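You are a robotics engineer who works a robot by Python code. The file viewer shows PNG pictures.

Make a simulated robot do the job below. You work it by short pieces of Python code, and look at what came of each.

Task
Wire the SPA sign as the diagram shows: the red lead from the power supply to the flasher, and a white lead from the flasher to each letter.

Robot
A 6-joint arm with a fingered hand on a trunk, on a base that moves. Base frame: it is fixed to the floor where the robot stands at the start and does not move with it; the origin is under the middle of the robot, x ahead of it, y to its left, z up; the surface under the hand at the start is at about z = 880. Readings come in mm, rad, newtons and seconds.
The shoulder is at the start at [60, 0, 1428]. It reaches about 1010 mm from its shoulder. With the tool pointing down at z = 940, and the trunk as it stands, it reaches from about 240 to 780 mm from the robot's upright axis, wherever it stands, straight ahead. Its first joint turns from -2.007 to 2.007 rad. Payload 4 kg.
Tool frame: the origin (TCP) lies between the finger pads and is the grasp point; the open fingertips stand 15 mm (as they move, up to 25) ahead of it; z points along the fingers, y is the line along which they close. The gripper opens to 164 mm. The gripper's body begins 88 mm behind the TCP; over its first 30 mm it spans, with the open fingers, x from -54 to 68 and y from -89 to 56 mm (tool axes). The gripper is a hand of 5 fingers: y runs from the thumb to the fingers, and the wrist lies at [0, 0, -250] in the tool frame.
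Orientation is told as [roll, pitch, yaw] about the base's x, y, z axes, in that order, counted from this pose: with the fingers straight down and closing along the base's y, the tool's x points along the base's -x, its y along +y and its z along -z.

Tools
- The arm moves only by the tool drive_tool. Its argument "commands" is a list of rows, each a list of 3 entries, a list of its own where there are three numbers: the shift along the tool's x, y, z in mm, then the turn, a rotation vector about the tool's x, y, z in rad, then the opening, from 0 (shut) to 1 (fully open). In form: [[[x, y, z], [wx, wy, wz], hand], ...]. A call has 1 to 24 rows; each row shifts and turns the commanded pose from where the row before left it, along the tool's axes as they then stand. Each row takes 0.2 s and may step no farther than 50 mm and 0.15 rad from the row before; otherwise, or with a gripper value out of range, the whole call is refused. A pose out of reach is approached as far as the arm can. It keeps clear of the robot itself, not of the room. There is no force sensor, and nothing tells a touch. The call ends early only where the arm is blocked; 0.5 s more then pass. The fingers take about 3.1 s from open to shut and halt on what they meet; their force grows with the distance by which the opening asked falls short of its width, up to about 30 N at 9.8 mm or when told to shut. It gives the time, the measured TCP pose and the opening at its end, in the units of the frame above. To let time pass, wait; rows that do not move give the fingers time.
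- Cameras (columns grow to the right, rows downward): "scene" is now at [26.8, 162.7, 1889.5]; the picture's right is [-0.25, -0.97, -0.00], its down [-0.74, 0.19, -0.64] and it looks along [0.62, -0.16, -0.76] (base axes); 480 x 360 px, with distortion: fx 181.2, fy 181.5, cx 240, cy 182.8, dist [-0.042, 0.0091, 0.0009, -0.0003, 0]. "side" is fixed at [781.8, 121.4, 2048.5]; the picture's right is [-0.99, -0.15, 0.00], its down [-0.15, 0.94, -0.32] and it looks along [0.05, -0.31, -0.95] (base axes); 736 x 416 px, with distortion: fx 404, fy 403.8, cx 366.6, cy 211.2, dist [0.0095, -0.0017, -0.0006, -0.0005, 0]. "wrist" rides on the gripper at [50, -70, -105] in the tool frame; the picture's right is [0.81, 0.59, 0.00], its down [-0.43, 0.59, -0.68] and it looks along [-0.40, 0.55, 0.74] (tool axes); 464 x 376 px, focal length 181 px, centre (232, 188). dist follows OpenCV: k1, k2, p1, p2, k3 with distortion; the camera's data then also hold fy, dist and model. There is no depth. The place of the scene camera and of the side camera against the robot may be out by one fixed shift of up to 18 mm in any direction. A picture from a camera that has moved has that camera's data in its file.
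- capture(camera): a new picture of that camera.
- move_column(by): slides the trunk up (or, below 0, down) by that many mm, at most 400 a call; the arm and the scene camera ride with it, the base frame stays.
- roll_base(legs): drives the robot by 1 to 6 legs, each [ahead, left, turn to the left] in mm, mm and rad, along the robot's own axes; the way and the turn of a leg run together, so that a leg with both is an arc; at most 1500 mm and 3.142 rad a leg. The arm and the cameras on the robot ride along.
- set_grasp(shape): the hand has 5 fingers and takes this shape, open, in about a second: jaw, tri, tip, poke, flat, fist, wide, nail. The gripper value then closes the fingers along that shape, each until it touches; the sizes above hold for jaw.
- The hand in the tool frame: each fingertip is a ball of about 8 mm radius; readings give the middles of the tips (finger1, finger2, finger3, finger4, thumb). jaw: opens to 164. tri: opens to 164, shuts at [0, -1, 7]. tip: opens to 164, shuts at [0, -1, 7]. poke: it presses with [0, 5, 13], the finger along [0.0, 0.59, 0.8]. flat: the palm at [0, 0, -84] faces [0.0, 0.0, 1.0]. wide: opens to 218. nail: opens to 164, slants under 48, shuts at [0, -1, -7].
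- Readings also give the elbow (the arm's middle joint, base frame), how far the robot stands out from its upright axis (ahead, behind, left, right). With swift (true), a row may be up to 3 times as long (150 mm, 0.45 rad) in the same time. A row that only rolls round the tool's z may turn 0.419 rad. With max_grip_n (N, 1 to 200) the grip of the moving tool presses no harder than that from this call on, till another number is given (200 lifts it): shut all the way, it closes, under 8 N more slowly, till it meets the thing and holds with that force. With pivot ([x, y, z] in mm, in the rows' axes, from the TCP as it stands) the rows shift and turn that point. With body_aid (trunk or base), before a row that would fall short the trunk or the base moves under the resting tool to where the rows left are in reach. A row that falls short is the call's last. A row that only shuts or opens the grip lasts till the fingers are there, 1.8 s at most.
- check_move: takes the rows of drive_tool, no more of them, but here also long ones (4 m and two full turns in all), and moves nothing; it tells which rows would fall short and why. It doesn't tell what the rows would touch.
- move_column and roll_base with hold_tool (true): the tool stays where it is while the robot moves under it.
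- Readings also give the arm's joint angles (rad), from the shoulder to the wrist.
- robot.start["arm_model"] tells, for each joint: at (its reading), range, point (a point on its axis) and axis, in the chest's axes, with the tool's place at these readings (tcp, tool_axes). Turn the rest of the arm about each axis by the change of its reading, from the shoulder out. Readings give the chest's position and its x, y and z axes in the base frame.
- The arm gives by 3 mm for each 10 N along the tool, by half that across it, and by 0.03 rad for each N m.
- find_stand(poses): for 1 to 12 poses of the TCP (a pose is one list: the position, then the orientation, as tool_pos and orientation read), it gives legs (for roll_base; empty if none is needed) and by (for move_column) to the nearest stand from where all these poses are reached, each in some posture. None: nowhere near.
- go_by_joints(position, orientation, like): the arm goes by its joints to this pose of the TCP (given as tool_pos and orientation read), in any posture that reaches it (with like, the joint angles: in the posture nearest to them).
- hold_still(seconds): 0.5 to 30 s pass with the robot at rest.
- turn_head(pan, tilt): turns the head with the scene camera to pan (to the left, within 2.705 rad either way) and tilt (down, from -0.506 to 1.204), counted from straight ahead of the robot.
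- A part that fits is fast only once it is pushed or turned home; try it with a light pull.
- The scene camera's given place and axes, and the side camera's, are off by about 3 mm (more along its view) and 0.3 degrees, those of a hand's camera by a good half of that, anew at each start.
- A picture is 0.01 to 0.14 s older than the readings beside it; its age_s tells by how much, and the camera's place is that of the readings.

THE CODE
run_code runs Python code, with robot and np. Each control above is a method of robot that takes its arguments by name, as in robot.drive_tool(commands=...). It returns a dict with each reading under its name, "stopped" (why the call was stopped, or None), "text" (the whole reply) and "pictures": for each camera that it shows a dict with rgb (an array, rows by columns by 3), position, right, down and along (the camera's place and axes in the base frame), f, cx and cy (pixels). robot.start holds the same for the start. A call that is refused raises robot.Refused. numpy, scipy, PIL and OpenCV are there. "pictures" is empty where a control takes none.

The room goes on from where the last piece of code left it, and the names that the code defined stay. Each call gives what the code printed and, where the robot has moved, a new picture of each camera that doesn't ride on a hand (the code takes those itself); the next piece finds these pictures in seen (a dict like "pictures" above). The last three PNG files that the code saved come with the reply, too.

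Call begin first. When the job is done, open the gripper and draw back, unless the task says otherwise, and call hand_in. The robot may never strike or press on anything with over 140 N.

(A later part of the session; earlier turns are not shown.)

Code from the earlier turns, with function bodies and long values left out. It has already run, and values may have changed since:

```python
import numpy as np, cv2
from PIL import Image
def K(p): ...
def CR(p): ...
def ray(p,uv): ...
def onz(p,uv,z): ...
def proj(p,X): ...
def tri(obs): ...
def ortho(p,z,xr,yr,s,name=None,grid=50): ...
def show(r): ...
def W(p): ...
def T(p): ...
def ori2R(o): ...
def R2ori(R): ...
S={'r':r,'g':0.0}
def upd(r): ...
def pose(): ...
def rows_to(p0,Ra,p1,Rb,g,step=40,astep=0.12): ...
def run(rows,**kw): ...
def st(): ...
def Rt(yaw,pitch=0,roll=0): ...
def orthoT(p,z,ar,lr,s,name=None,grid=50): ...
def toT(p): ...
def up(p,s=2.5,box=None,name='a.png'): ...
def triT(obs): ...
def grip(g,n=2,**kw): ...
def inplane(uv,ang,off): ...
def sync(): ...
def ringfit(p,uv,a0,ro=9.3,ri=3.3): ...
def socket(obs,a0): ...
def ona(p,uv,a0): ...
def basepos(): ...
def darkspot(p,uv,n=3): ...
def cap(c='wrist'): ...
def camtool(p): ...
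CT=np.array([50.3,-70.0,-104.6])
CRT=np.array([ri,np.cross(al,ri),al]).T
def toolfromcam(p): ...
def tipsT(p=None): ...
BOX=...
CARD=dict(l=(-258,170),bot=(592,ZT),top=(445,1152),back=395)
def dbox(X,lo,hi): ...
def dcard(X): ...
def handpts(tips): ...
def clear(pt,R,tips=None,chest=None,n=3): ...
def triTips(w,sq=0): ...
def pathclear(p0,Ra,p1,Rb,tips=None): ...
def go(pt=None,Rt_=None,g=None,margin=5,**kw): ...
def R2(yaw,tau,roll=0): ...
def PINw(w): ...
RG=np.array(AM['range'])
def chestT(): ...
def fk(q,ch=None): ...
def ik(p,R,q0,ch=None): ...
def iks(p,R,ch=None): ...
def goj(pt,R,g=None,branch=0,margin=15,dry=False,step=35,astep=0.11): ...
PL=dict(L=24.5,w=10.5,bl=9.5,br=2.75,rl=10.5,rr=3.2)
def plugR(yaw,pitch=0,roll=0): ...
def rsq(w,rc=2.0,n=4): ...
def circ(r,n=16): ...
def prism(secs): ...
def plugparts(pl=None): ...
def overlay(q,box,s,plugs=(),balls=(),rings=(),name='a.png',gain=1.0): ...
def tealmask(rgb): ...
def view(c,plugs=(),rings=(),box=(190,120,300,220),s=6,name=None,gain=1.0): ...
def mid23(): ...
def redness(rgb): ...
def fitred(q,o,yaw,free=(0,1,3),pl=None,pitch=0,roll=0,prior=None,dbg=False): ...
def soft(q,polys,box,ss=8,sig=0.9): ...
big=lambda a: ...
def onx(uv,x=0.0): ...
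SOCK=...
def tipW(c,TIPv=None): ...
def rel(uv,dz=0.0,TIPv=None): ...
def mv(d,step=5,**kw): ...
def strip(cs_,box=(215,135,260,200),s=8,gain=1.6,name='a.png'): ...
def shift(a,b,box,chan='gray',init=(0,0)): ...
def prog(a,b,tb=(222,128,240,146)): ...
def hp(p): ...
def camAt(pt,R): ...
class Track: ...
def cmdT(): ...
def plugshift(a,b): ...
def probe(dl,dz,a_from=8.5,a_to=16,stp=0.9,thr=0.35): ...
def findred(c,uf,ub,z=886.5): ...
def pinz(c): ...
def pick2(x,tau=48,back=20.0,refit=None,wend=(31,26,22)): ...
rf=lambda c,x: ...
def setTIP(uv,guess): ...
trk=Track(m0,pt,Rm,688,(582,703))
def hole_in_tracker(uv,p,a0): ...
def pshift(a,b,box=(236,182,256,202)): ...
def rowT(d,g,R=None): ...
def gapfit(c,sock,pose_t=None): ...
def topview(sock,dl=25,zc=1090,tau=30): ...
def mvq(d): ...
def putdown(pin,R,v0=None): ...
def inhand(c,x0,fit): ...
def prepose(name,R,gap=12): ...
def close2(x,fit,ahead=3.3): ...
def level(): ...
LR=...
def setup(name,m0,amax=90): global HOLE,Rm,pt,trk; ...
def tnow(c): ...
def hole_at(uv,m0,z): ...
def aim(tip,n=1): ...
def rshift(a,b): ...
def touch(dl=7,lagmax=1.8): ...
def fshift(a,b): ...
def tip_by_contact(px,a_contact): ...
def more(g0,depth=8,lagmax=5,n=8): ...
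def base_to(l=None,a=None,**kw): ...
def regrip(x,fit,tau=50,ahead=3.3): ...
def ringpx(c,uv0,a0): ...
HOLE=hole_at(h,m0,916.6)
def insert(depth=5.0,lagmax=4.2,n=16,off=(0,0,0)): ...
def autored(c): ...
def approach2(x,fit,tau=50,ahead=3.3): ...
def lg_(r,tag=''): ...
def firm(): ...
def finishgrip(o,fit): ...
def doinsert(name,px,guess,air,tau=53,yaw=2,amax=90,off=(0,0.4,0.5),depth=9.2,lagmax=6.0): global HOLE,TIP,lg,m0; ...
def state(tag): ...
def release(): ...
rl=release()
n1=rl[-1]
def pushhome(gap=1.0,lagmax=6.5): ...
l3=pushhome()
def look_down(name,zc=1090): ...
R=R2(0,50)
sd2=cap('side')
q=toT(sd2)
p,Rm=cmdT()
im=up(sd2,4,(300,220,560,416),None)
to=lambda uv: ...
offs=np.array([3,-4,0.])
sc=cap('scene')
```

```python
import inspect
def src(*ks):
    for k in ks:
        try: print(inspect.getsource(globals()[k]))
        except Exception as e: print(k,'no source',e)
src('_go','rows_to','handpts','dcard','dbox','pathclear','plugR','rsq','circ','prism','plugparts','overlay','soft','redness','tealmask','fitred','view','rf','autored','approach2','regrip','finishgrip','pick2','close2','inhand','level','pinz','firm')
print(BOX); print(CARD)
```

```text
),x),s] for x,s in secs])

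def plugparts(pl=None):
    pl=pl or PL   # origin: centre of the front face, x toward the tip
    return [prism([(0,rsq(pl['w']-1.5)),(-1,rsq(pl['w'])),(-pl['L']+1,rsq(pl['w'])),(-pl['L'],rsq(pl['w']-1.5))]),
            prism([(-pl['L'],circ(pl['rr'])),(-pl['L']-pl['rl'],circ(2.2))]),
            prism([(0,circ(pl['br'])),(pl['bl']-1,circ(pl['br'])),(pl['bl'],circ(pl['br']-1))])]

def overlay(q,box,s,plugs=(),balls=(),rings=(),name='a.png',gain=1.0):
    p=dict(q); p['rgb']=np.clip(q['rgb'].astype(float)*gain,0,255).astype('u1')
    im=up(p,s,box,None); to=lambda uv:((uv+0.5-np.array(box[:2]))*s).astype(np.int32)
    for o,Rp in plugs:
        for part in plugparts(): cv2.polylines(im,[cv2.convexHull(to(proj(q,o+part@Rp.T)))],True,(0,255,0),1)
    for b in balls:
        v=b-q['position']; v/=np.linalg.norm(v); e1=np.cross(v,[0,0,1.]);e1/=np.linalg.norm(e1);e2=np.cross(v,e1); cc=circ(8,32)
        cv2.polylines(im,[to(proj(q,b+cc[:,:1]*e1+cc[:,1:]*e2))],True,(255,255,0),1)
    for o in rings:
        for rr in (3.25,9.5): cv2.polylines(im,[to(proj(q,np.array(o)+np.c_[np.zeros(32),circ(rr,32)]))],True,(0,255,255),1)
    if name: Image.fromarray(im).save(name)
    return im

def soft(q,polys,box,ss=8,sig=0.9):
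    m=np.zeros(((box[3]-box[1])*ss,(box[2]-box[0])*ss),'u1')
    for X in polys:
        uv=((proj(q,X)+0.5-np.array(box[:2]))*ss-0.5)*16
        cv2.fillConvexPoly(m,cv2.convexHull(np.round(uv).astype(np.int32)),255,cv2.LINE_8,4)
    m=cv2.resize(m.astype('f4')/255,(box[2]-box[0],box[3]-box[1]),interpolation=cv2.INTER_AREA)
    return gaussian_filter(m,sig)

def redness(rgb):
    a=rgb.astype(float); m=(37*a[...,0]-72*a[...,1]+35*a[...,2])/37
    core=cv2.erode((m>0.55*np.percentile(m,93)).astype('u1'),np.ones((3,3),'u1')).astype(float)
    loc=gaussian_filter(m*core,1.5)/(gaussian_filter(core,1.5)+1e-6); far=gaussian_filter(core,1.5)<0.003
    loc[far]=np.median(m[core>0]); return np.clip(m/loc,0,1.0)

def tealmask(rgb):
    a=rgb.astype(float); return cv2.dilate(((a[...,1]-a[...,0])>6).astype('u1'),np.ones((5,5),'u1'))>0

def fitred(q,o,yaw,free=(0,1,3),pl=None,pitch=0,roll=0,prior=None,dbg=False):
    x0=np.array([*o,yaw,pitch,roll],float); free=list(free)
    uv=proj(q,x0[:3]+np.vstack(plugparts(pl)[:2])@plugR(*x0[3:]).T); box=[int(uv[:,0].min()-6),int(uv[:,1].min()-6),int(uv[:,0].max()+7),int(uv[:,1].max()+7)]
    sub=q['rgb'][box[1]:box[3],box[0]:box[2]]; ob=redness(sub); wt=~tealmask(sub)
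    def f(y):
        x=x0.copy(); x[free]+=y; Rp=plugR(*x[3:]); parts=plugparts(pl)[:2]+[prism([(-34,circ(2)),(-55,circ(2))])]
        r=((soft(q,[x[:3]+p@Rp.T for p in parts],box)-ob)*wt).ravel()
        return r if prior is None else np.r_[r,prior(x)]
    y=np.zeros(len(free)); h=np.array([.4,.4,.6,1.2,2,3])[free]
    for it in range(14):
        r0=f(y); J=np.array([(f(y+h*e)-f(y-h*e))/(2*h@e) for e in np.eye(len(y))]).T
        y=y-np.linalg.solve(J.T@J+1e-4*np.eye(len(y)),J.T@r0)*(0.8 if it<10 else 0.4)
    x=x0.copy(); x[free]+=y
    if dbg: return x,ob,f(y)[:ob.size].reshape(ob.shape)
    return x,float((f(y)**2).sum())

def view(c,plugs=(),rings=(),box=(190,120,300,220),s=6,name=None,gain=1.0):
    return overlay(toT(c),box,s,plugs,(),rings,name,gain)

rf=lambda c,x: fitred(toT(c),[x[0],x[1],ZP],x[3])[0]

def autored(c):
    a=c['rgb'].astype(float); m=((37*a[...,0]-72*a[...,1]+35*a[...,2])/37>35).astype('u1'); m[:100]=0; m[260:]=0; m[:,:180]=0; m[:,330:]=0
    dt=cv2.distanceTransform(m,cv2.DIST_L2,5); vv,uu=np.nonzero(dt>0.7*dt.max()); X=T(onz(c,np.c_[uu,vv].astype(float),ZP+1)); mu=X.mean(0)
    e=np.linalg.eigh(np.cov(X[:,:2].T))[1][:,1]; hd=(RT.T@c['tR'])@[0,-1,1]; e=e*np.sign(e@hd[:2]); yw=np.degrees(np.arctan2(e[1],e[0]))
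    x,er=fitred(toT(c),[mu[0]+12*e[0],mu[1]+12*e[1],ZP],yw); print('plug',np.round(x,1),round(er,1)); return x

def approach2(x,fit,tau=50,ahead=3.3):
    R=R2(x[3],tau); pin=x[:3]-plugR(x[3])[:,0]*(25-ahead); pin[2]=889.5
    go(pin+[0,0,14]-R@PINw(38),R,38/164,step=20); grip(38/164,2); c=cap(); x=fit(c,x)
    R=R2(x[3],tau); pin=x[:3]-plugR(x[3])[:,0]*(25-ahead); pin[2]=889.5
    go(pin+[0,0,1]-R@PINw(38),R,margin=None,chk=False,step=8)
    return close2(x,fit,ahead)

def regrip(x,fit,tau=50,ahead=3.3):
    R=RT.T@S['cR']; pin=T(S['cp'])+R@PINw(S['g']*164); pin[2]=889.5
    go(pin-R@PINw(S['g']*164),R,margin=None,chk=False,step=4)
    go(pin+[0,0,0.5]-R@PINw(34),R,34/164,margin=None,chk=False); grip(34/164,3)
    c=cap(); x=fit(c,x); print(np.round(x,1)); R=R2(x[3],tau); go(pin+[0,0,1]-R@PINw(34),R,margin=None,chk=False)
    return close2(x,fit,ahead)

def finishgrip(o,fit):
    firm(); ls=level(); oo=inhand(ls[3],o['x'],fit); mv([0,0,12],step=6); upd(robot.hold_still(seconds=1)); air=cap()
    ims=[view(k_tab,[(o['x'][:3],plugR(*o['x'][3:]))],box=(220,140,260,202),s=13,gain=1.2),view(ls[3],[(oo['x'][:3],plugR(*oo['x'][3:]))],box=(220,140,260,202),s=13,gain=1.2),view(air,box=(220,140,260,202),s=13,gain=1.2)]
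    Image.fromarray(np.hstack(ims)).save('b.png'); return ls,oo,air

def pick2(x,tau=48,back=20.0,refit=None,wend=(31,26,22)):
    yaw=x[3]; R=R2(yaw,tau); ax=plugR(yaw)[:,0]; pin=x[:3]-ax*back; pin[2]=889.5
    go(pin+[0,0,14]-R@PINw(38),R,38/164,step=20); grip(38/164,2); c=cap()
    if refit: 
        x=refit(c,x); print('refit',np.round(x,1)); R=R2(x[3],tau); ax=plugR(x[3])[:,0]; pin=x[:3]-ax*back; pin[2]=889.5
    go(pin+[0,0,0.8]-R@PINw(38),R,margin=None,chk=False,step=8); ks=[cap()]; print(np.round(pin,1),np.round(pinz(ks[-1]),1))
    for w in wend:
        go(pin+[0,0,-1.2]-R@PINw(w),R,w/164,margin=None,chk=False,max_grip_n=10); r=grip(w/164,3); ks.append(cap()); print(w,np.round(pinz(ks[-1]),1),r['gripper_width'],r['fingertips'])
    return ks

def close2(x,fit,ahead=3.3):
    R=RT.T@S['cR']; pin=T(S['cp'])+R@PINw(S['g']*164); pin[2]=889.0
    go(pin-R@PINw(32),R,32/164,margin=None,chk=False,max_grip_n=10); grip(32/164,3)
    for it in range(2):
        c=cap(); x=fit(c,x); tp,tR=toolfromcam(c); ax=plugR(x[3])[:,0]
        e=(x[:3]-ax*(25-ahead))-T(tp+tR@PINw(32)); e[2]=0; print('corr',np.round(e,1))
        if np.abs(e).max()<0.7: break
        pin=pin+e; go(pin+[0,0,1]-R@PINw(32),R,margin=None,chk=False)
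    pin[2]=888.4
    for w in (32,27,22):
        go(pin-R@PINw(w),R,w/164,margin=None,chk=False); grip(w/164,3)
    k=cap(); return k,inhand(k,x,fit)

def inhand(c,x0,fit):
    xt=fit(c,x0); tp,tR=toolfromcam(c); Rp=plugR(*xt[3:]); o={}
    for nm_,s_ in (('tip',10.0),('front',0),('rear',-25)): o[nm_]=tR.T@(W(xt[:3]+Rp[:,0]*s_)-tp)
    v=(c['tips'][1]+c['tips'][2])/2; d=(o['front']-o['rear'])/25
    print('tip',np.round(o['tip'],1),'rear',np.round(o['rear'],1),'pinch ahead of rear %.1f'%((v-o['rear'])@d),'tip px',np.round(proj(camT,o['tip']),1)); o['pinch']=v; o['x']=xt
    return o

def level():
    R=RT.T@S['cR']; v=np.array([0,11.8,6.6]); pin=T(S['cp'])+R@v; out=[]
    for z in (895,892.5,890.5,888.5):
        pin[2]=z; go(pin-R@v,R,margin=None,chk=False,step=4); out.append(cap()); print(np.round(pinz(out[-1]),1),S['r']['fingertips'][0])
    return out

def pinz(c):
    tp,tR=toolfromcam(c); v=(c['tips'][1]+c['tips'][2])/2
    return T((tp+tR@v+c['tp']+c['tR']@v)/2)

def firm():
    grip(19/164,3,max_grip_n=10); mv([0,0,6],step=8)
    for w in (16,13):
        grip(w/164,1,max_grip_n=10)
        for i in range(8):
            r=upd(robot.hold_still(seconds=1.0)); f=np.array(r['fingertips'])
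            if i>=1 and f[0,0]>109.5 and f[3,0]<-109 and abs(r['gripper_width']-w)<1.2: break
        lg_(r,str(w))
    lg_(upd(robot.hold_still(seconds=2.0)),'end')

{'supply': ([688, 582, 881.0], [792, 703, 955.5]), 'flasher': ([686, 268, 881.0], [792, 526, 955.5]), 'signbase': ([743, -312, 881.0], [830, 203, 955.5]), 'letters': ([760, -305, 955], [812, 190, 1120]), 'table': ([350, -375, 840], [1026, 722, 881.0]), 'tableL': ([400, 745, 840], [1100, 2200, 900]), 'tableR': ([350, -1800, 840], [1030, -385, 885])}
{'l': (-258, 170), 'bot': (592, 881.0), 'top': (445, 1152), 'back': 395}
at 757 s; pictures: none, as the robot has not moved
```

```python
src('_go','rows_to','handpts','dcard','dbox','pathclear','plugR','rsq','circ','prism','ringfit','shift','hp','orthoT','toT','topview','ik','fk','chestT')
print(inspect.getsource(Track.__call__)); print(PL, LR, CT, CRT)
sd=cap('side'); sc=cap('scene')
orthoT(sd,887,(330,1060),(-400,740),1.2,'a.png')
up(sc,2,None,'b.png') if False else Image.fromarray(cv2.resize(sc['rgb'],None,fx=2,fy=2,interpolation=cv2.INTER_CUBIC)).save('b.png')
```

```text
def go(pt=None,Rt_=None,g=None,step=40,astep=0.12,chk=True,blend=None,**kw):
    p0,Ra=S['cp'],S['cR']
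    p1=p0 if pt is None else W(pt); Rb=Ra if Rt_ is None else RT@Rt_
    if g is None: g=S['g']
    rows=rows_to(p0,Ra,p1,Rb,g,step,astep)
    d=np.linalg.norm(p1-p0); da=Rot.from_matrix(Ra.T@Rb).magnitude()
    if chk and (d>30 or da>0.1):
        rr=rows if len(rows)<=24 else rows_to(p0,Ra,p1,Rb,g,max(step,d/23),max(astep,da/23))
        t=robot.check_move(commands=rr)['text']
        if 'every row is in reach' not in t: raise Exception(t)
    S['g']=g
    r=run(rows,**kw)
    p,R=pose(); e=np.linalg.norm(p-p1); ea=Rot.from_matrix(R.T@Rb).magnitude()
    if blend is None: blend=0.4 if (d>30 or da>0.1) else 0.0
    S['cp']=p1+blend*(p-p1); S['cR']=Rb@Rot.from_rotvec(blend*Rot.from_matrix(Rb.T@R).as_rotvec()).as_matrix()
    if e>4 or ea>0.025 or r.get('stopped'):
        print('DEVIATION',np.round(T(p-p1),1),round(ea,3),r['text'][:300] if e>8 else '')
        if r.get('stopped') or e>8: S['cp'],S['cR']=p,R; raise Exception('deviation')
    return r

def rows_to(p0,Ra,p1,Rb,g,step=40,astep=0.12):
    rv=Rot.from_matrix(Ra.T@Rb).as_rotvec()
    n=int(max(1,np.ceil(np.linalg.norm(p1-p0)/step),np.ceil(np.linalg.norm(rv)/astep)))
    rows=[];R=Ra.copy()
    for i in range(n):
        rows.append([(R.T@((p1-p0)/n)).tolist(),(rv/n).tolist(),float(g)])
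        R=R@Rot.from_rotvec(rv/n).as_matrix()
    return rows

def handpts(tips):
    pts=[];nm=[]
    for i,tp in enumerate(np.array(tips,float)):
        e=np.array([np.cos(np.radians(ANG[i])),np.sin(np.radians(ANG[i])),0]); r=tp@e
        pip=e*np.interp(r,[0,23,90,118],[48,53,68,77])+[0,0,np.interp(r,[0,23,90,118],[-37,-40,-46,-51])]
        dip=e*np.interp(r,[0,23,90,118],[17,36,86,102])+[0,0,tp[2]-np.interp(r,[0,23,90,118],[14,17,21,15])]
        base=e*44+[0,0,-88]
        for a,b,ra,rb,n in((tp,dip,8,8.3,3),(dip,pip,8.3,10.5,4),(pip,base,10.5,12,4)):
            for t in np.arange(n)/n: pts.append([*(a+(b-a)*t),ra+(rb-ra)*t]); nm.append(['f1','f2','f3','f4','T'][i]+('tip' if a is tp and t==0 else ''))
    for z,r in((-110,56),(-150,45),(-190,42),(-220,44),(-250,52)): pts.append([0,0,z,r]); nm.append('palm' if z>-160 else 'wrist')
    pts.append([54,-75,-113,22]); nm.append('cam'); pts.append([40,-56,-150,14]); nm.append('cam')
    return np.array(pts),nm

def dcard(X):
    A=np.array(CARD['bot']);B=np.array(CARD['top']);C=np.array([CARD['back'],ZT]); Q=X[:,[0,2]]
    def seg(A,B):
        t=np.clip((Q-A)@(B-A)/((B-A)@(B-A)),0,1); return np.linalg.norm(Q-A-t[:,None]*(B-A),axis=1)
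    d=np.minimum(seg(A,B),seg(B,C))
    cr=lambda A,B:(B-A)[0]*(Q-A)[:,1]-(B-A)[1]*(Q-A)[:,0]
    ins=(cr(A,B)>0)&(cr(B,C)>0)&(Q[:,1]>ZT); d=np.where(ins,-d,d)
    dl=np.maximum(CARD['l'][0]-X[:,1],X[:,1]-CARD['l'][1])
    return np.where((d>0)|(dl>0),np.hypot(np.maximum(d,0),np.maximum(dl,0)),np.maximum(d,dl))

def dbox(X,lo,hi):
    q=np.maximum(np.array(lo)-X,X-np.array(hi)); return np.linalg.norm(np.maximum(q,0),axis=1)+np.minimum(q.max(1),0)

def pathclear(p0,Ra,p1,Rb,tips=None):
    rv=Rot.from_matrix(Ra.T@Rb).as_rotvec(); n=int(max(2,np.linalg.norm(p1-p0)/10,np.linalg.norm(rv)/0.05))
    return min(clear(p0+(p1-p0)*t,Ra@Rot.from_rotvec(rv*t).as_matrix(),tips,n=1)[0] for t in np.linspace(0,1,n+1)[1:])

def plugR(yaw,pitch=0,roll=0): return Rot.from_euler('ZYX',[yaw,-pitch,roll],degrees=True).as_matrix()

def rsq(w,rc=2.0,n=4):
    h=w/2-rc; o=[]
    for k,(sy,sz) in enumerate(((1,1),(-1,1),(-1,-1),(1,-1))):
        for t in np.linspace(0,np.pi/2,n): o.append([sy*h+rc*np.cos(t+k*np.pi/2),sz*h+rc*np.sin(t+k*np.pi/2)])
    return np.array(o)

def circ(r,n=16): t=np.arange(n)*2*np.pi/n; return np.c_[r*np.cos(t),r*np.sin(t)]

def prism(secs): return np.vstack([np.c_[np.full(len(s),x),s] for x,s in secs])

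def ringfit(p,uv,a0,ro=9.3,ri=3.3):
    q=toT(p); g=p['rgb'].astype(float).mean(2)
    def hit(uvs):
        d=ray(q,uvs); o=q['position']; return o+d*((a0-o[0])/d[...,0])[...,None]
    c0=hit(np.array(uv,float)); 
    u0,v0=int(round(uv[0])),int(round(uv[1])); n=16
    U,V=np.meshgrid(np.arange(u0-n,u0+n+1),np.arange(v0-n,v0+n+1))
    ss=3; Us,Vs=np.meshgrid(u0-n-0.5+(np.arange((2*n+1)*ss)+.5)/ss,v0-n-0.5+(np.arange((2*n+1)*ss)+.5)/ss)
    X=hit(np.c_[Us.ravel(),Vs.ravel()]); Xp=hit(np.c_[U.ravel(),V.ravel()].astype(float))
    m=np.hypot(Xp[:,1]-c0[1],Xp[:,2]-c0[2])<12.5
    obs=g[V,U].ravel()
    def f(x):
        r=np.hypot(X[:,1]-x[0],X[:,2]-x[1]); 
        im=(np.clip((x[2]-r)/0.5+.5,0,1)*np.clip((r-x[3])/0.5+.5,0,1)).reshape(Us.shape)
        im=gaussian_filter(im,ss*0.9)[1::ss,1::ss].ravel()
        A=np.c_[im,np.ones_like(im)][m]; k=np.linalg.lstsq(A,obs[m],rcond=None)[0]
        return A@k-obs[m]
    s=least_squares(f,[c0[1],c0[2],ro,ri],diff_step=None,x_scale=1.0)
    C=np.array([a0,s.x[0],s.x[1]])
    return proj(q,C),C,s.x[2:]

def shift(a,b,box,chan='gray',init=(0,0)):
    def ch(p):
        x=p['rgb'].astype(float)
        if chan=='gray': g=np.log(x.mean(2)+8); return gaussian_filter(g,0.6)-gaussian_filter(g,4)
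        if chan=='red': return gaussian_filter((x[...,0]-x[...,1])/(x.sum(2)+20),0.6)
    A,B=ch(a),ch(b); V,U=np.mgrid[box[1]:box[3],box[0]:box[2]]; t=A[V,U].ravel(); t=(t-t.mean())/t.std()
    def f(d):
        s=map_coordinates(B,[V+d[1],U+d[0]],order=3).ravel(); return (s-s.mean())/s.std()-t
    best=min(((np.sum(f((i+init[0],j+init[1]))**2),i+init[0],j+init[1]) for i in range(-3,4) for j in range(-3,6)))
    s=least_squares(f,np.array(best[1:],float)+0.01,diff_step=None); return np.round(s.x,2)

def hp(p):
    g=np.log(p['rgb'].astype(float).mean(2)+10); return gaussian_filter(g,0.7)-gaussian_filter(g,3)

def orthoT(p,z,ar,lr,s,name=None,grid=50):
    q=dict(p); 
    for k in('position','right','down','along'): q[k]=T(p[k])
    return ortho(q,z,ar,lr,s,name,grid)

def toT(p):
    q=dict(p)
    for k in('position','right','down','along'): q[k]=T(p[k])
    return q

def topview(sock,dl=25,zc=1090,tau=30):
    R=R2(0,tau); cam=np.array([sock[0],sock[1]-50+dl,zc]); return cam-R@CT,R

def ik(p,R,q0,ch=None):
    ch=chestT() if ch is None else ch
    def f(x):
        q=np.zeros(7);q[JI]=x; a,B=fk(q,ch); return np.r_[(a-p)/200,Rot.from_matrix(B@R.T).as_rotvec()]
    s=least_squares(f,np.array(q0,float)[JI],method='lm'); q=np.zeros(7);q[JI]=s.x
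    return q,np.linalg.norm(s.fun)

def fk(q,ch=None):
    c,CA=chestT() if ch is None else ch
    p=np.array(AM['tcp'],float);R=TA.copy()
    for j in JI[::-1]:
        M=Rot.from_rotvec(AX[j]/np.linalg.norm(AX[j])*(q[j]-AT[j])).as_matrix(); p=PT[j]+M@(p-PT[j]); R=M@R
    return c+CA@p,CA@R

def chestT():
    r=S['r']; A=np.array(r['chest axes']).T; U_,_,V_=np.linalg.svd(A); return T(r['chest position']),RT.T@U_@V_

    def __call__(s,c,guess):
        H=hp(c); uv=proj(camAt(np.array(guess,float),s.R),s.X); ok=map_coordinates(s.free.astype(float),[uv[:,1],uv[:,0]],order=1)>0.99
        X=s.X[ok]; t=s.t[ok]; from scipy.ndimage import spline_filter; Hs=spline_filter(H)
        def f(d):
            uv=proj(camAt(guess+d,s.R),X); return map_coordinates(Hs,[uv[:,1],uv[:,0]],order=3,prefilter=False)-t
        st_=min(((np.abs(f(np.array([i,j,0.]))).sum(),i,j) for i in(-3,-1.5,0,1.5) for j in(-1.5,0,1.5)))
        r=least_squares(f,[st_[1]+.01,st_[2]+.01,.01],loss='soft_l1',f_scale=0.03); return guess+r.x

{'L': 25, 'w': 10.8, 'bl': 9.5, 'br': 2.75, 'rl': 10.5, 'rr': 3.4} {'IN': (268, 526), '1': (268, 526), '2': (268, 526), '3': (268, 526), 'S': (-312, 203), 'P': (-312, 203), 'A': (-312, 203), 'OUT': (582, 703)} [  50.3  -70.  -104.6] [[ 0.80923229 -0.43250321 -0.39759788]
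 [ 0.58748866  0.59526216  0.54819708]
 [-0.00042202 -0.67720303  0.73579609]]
at 757 s; pictures: a.png, b.png
```

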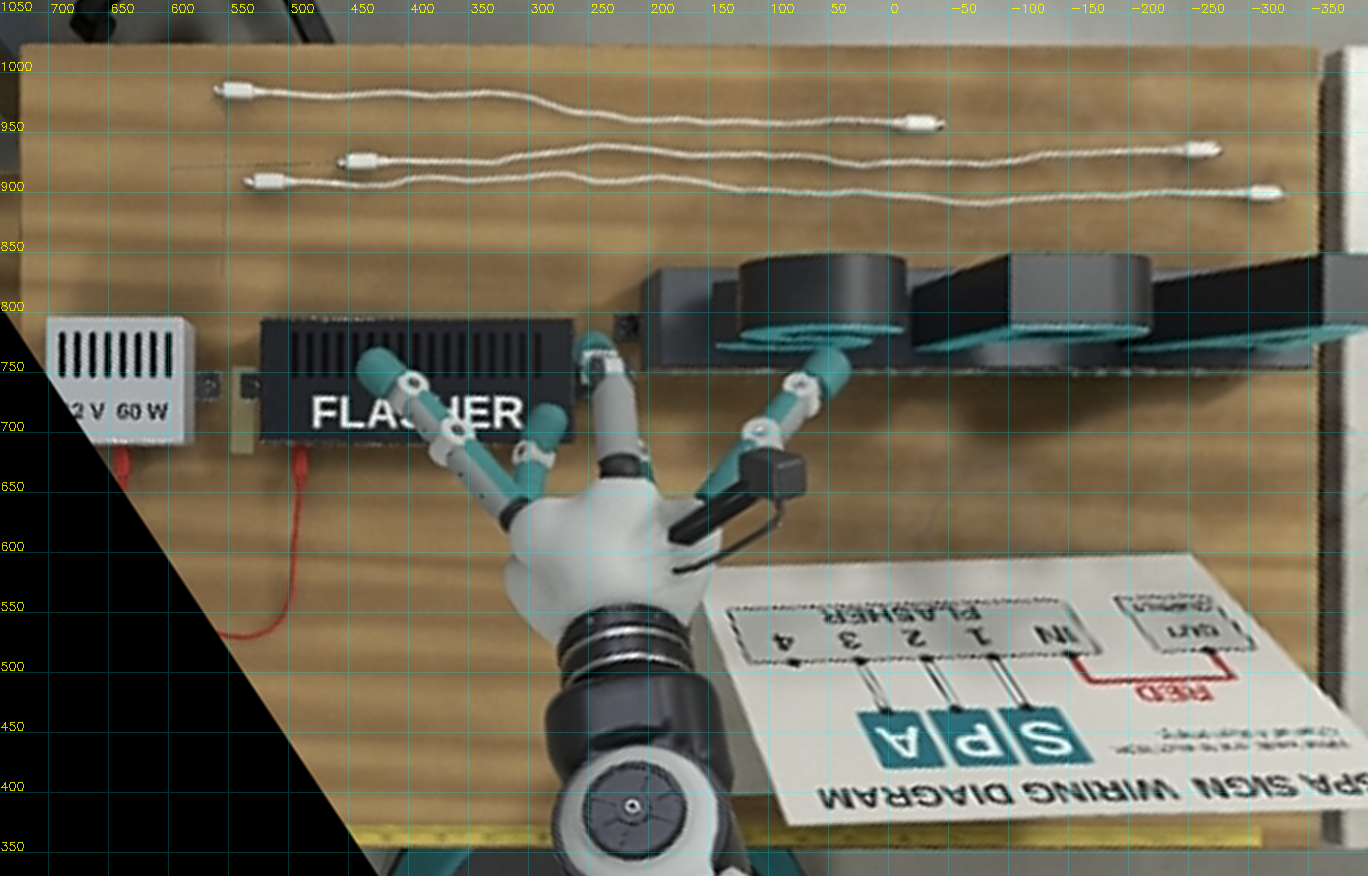

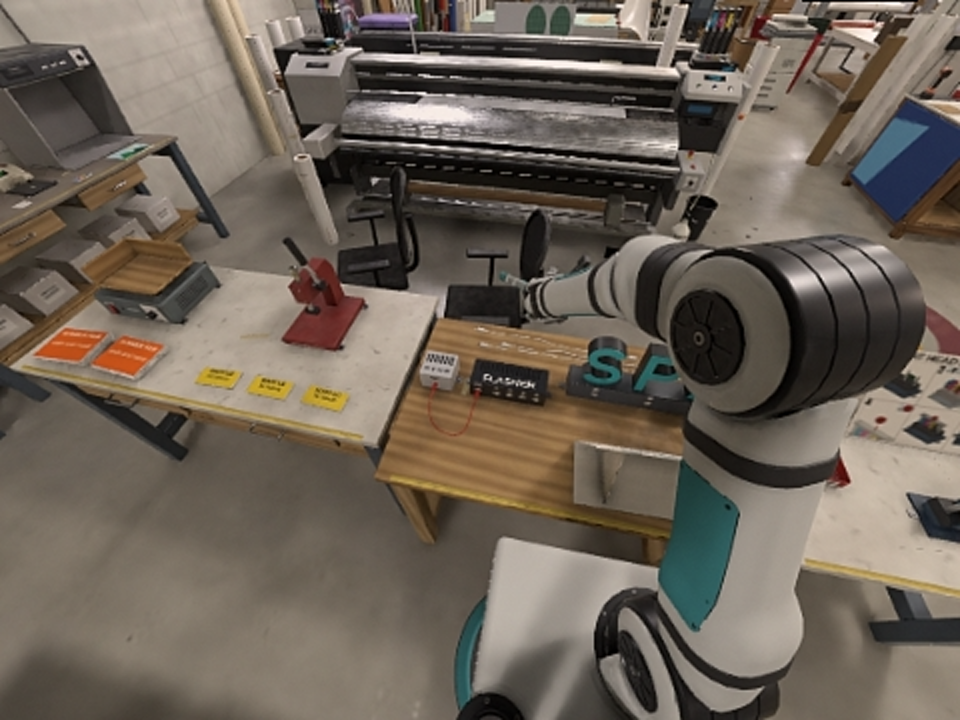

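```python
r=upd(robot.turn_head(pan=0.5,tilt=1.2)); print(r['text'])
sc=cap('scene'); Image.fromarray(cv2.resize(sc['rgb'],None,fx=2.5,fy=2.5,interpolation=cv2.INTER_CUBIC)).save('b.png')
print(robot.start['arm_model']); print(RG)
```

```text
clock: 758.2
tool_pos: [772.6, 7.8, 1329.9]
orientation: [-0.871, 0.002, 1.14]
gripper_width: 38.2
shape: tri
fingertips: [[113.2, -36.7, -11.4], [15.9, 22.3, 7.5], [-16.4, 22.0, 7.5], [-110.0, -35.3, -8.1], [-0.1, -27.1, 6.3]]
joint angles: [-0.398, 0.377, 0.0, 1.955, -1.644, 0.305, -1.229]
elbow: [276.8, 95.0, 1742.6]
trunk travel left (down, up): [-957.0, 33.0]
robot x, y, heading: [57.8, 127.0, -0.428]
stands out: [733.0, 334.0, 313.0, 308.0]
chest position: [58.6, 126.0, 1428.8]
chest axes: [[0.9101, -0.4145, -0.0014], [0.4145, 0.9101, -0.0015], [0.0019, 0.0008, 1.0]]
head pan, tilt: [0.499, 1.201]
{'at': [0.99501, 0.19024, 0.0, 2.04012, -0.00017, 0.91124, -2.56581], 'range': [[-1.95477, 1.95477], [-0.31416, 2.70526], [0.0, 0.0], [0.03491, 2.56563], [-2.86234, 2.86234], [-1.41372, 1.41372], [-3.00197, 3.00197]], 'point': [[59.4, 0.5, -99.6], [59.3, 0.5, 0.4], [70.2, -16.2, 104.3], [116.3, -87.4, 339.4], [185.0, -193.2, 291.0], [303.4, -375.5, 122.7], [303.4, -375.5, 52.7]], 'axis': [[0.0005, -0.0004, -1.0], [0.8388, 0.5444, 0.0002], [0.0, 0.0, 0.0], [0.8388, 0.5444, 0.0002], [0.4305, -0.6631, -0.6123], [0.8388, 0.5445, 0.0001], [0.0004, -0.0004, -1.0]], 'slides': [False, False, False, False, False, False, False], 'tcp': [303.5, -375.6, -127.3], 'tool_axes': [[-1.0, 0.0, -0.0004], [0.0, 1.0, -0.0004], [0.0004, -0.0004, -1.0]]}
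[[-1.95477  1.95477]
 [-0.31416  2.70526]
 [ 0.       0.     ]
 [ 0.03491  2.56563]
 [-2.86234  2.86234]
 [-1.41372  1.41372]
 [-3.00197  3.00197]]
at 758 s; pictures: scene, side, b.png
```

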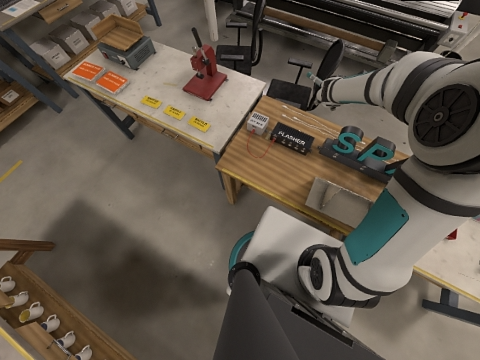

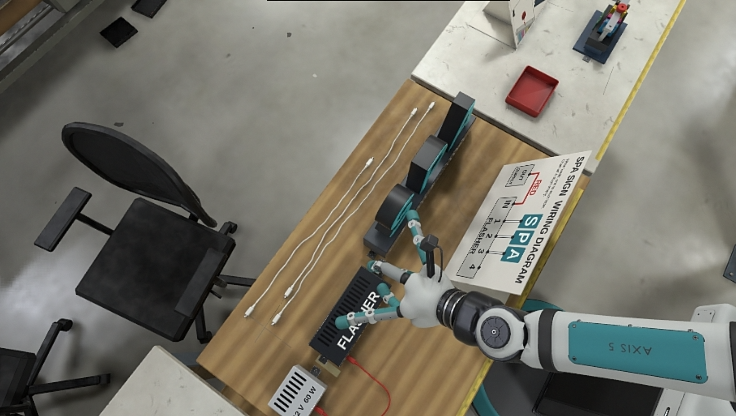

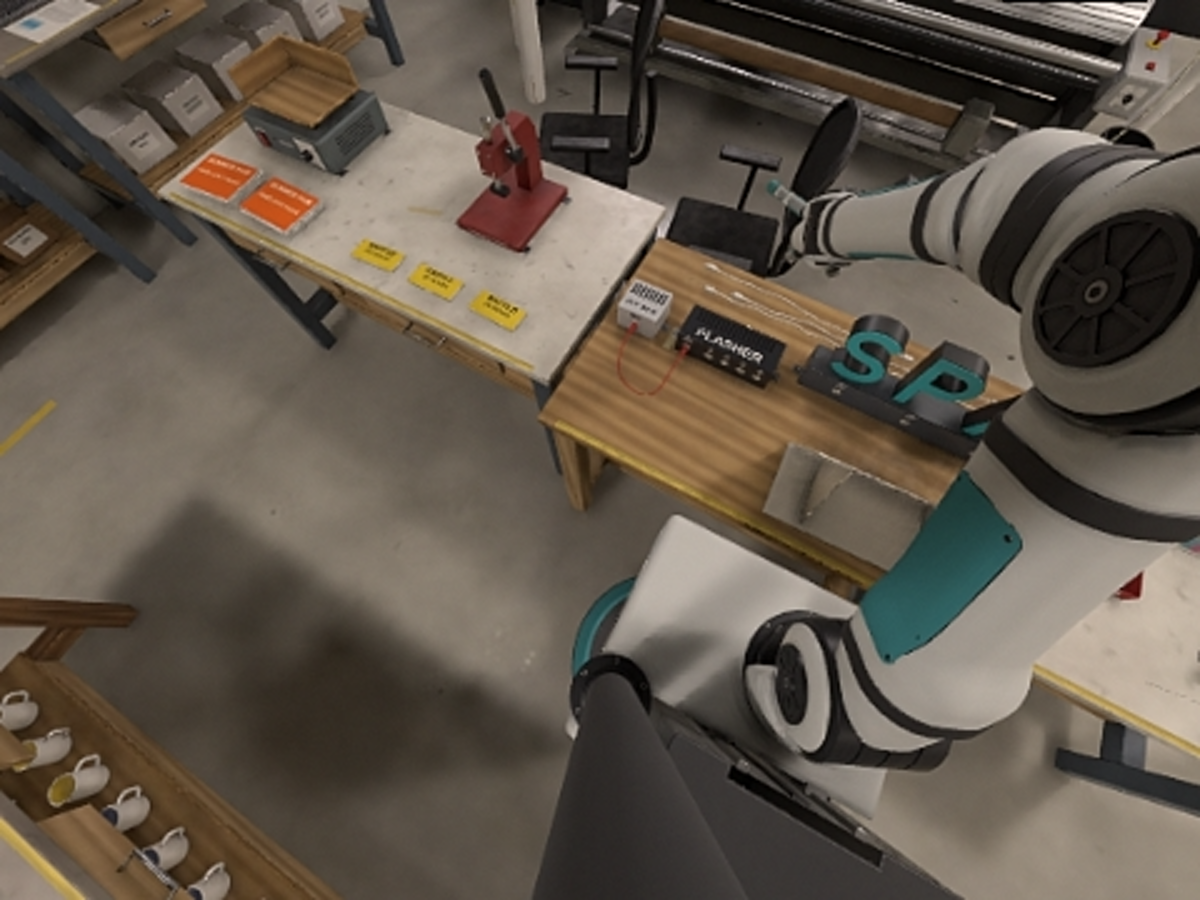

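```python
for nm_,uv,z in (('leg foot',(582/2.5,508/2.5),0),('leg top',(565/2.5,440/2.5),850),('plate FL',(675/2.5,517/2.5),1250),('plate FR?',(875/2.5,818/2.5),1250),('thing',(835/2.5,582/2.5),0),('thing',(835/2.5,582/2.5),400),('rim',(575/2.5,660/2.5),250)):
    print(nm_,np.round(T(onz(sc,np.array(uv),z))))
print(T(sc['position']))
up(sc,6,(200,150,380,290),'a.png')
up(seen['side'],4,(440,270,736,416),'b.png')
```

```text
leg foot [386. 654.   0.]
leg top [335. 638. 850.]
plate FL [ 175.  334. 1250.]
plate FR? [ -32.  -20. 1250.]
thing [ 609. -393.    0.]
thing [ 478. -233.  400.]
rim [-123.  381.  250.]
[  -4.88537091  354.2715105  1864.6       ]
at 758 s; pictures: a.png, b.png
```

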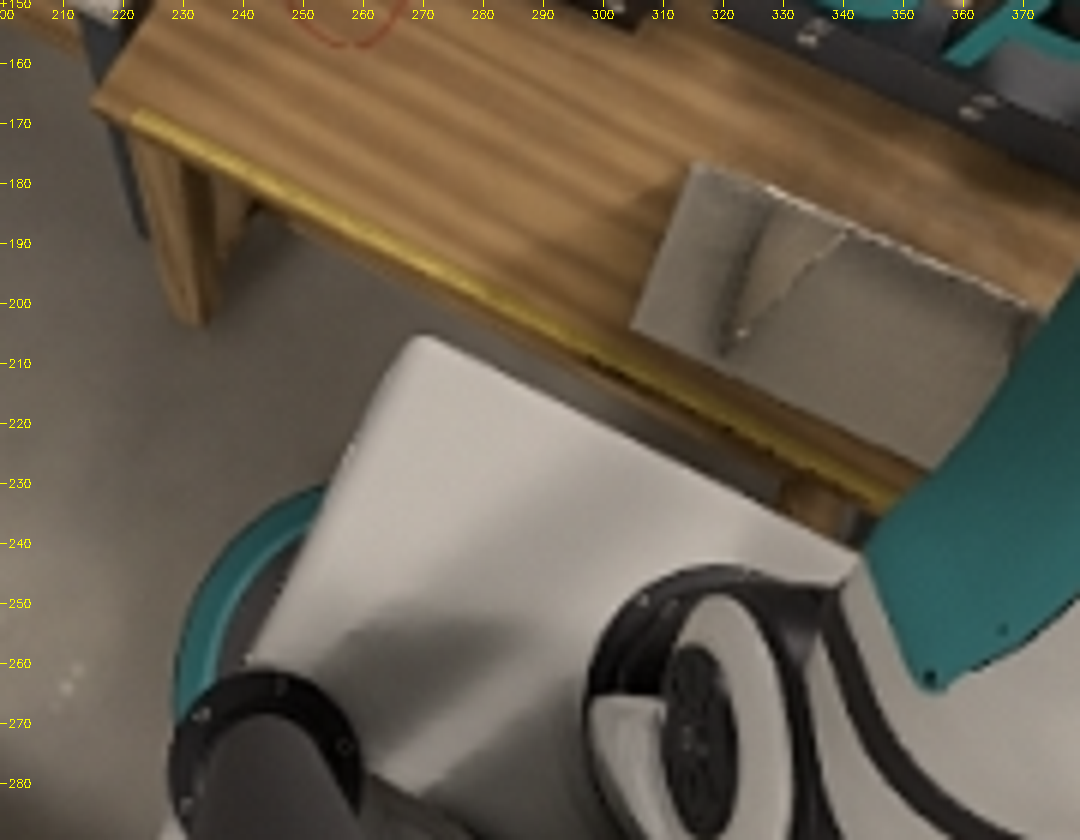

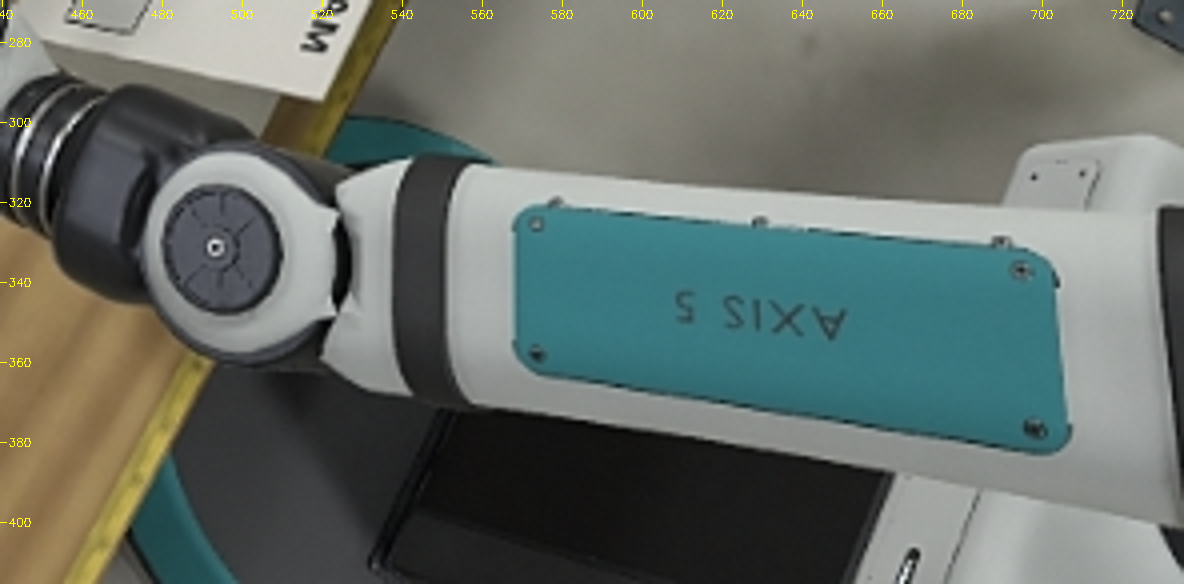

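```python
R=Rt(-144,0,-15); p=np.array([230,700,1080.]); print(np.round(R@CRT[:,2],2)); print(iks(p,R))
R=Rt(-144,0,15); print(np.round(R@CRT[:,2],2)); print(iks(p,R))
R=Rt(-144,0,-15)
goj(p,R,dry=True);
```

```text
[ 0.   -0.84 -0.54]
[(0.34, array([-1.301,  1.052,  0.   ,  1.269, -0.078,  1.073,  2.294])), (-0.2, array([-1.301,  1.052,  0.   ,  1.269,  3.064, -1.073, -0.848]))]
[ 0.   -0.46 -0.89]
[(0.72, array([-1.236,  0.799,  0.   ,  1.793,  0.278,  0.31 ,  1.927])), (-0.0, array([-1.236,  0.799,  0.   ,  1.793, -2.863, -0.31 , -1.214]))]
joint path 41 rows; least gap (185.4, 'tableL', 'f1tip') q [-1.3   1.05  0.    1.27 -0.08  1.07  2.29]
at 758 s; pictures: none, as the robot has not moved
```

```python
goj(p,R); st(); c=cap(); Image.fromarray(cv2.resize(c['rgb'],None,fx=2.5,fy=2.5,interpolation=cv2.INTER_CUBIC)).save('a.png'); body1=c; print(T(c['position']))
```

```text
joint path 41 rows; least gap (185.4, 'tableL', 'f1tip') q [-1.3   1.05  0.    1.27 -0.08  1.07  2.29]
t 768.6 TCP(table) [ 231.1  700.9 1081.1] rpy(table,deg) [  12.2   -8.6 -144.9] w 38.2 q [-1.297, 1.049, 0.0, 1.269, -0.079, 1.073, 2.288]
[ 231.14708319  810.54719538 1160.2       ]
at 769 s; pictures: scene, side, a.png
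```

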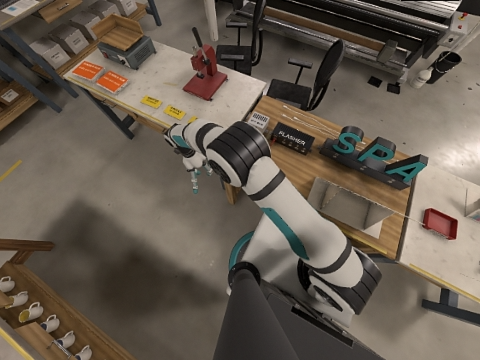

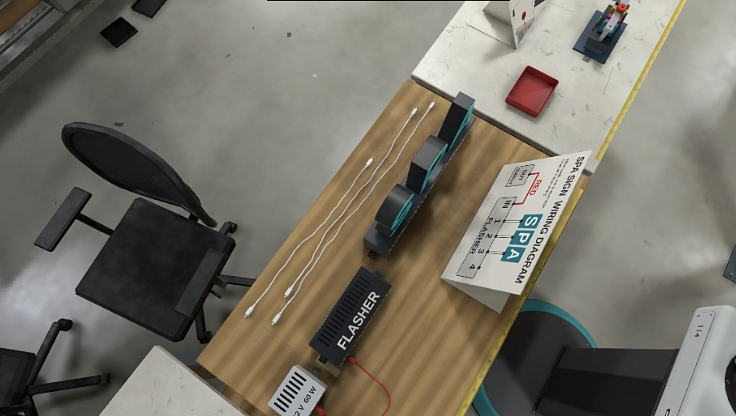

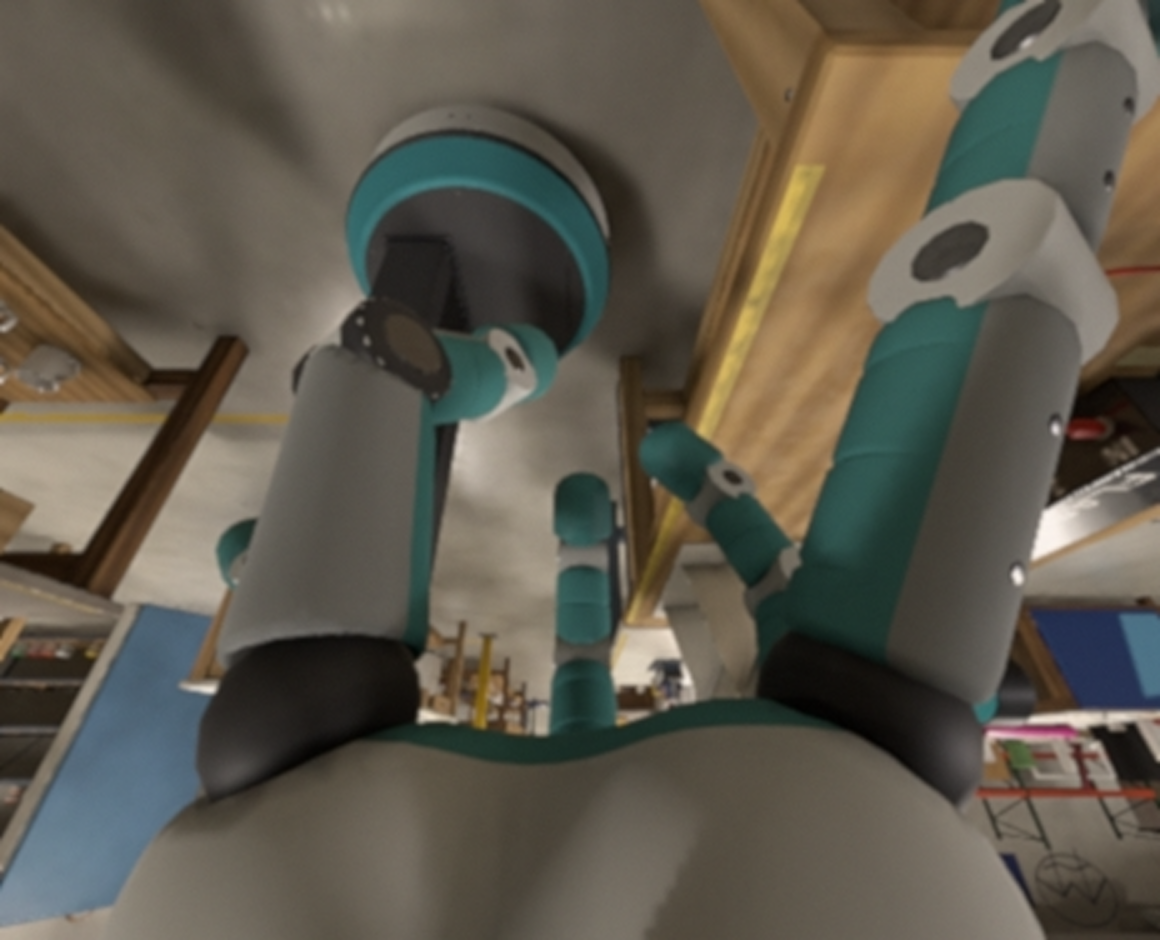

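```python
R=Rt(-175,0,-22); go(p+[20,0,40],R,1.0); grip(1.0,4); c=cap(); body2=c
Image.fromarray(cv2.resize(c['rgb'][::-1,::-1],None,fx=2.5,fy=2.5,interpolation=cv2.INTER_CUBIC)).save('a.png'); st()
```

```text
t 771.1 TCP(table) [ 251.1  699.5 1118.7] rpy(table,deg) [  21.7   -2.1 -175.1] w 163.4 q [-1.279, 1.082, 0.0, 1.119, -0.106, 1.306, 2.808]
at 771 s; pictures: scene, side, a.png
```

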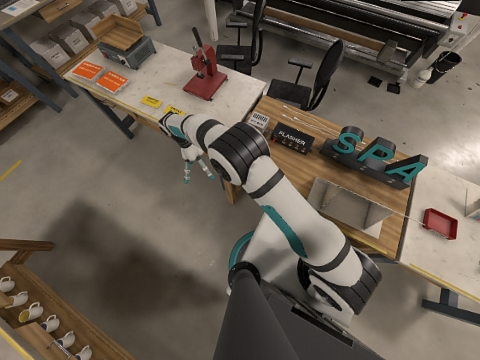

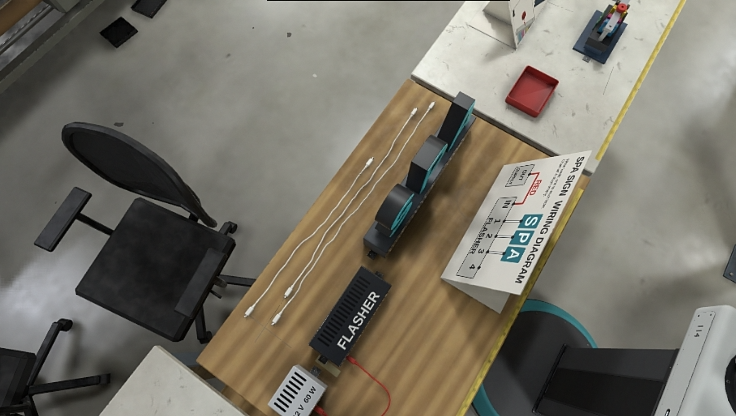

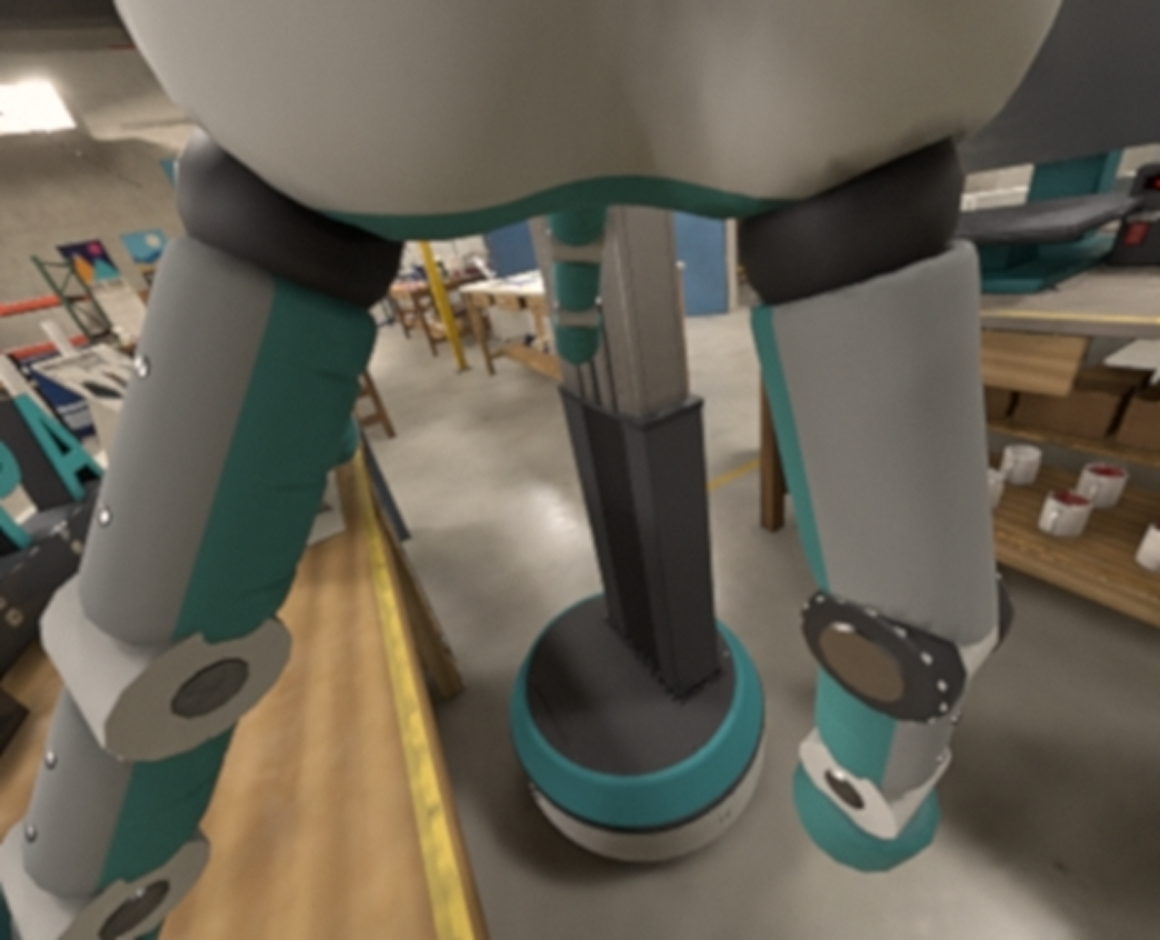

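```python
q=toT(body2); d=ray(q,np.array([463-600/2.5,375-210/2.5])); o=q['position']; print('carriage is above',np.round(o+d*((330-o[1])/d[1])))
upd(robot.turn_head(pan=0.1,tilt=-0.1)); sc=cap('scene'); print(proj(sc,W([658,436,2048]))); Image.fromarray(cv2.resize(sc['rgb'],None,fx=2.5,fy=2.5,interpolation=cv2.INTER_CUBIC)).save('b.png')
upd(robot.turn_head(pan=0.1,tilt=0.8))
ch=(np.array([200,300,1428.]),np.eye(3))
for p_,R_ in (([912,512,896],Rt(-90)),([912,512,896],Rt(90)),([900,450,1200],Rt(-90,-20)),([880,330,1500],Rt(-90,-50)),([880,330,1830],Rt(-90,-90))):
    print(p_,iks(np.array(p_,float),R_,ch))
ch=(np.array([0,138,1428.]),np.eye(3))
for p_,R_ in (([640,440,1750],Rt(-90,-90)),([420,600,1400],Rt(-90,-30)),([400,300,1100],Rt(-120)),([560,260,896],Rt(-180)),([560,260,896],Rt(-150)),([560,260,896],Rt(0))):
    print(p_,iks(np.array(p_,float),R_,ch))
```

```text
carriage is above [   2.  330. 1198.]
[230.76202013 184.42259191]
[912, 512, 896] [(0.54, array([-0.314,  1.612,  0.   ,  0.655,  0.001,  0.875,  0.313])), (-0.28, array([-0.314,  1.612,  0.   ,  0.655, -3.141, -0.875, -2.828]))]
[912, 512, 896] [(0.17, array([-0.314,  1.611,  0.   ,  0.656,  0.001,  0.875, -2.828])), (-0.28, array([-0.314,  1.611,  0.   ,  0.656, -3.141, -0.875,  0.313]))]
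[900, 450, 1200] [(0.92, array([-0.263,  0.675,  0.   ,  1.639, -0.186,  0.498,  0.412])), (-0.09, array([-0.263,  0.675,  0.   ,  1.639,  2.955, -0.498, -2.729]))]
[880, 330, 1500] [(0.32, array([-0.068,  0.009,  0.   ,  1.958, -0.173,  0.308,  0.209])), (-0.11, array([-0.068,  0.009,  0.   ,  1.958,  2.969, -0.308, -2.932]))]
[880, 330, 1830] [(0.12, array([-0.079, -0.198,  0.   ,  1.747, -1.29 ,  0.082,  1.289])), (0.12, array([-0.079, -0.198,  0.   ,  1.747,  1.852, -0.082, -1.852]))]
[640, 440, 1750] [(0.32, array([-0.739,  0.01 ,  0.   ,  1.733, -1.756,  0.755,  1.823])), (0.32, array([-0.739,  0.01 ,  0.   ,  1.733,  1.386, -0.755, -1.319]))]
[420, 600, 1400] [(0.46, array([-1.098,  0.285,  0.   ,  1.732, -0.577,  0.953,  1.398])), (0.3, array([-1.098,  0.285,  0.   ,  1.732,  2.565, -0.953, -1.743]))]
[400, 300, 1100] [(0.27, array([-0.443,  0.506,  0.   ,  2.294,  0.002,  0.341,  0.965])), (-0.28, array([-0.443,  0.506,  0.   ,  2.294, -3.14 , -0.341, -2.177]))]
[560, 260, 896] [(0.98, array([-0.238,  1.216,  0.   ,  1.587,  0.001,  0.338,  1.808])), (-0.28, array([-0.238,  1.216,  0.   ,  1.587, -3.14 , -0.338, -1.334]))]
[560, 260, 896] [(0.98, array([-0.238,  1.216,  0.   ,  1.587,  0.001,  0.338,  1.284])), (-0.28, array([-0.238,  1.216,  0.   ,  1.587, -3.14 , -0.338, -1.858]))]
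[560, 260, 896] [(0.98, array([-0.238,  1.216,  0.   ,  1.588,  0.001,  0.338, -1.334])), (-0.28, array([-0.238,  1.216,  0.   ,  1.588, -3.14 , -0.338,  1.808]))]
at 775 s; pictures: scene, side, b.png
```

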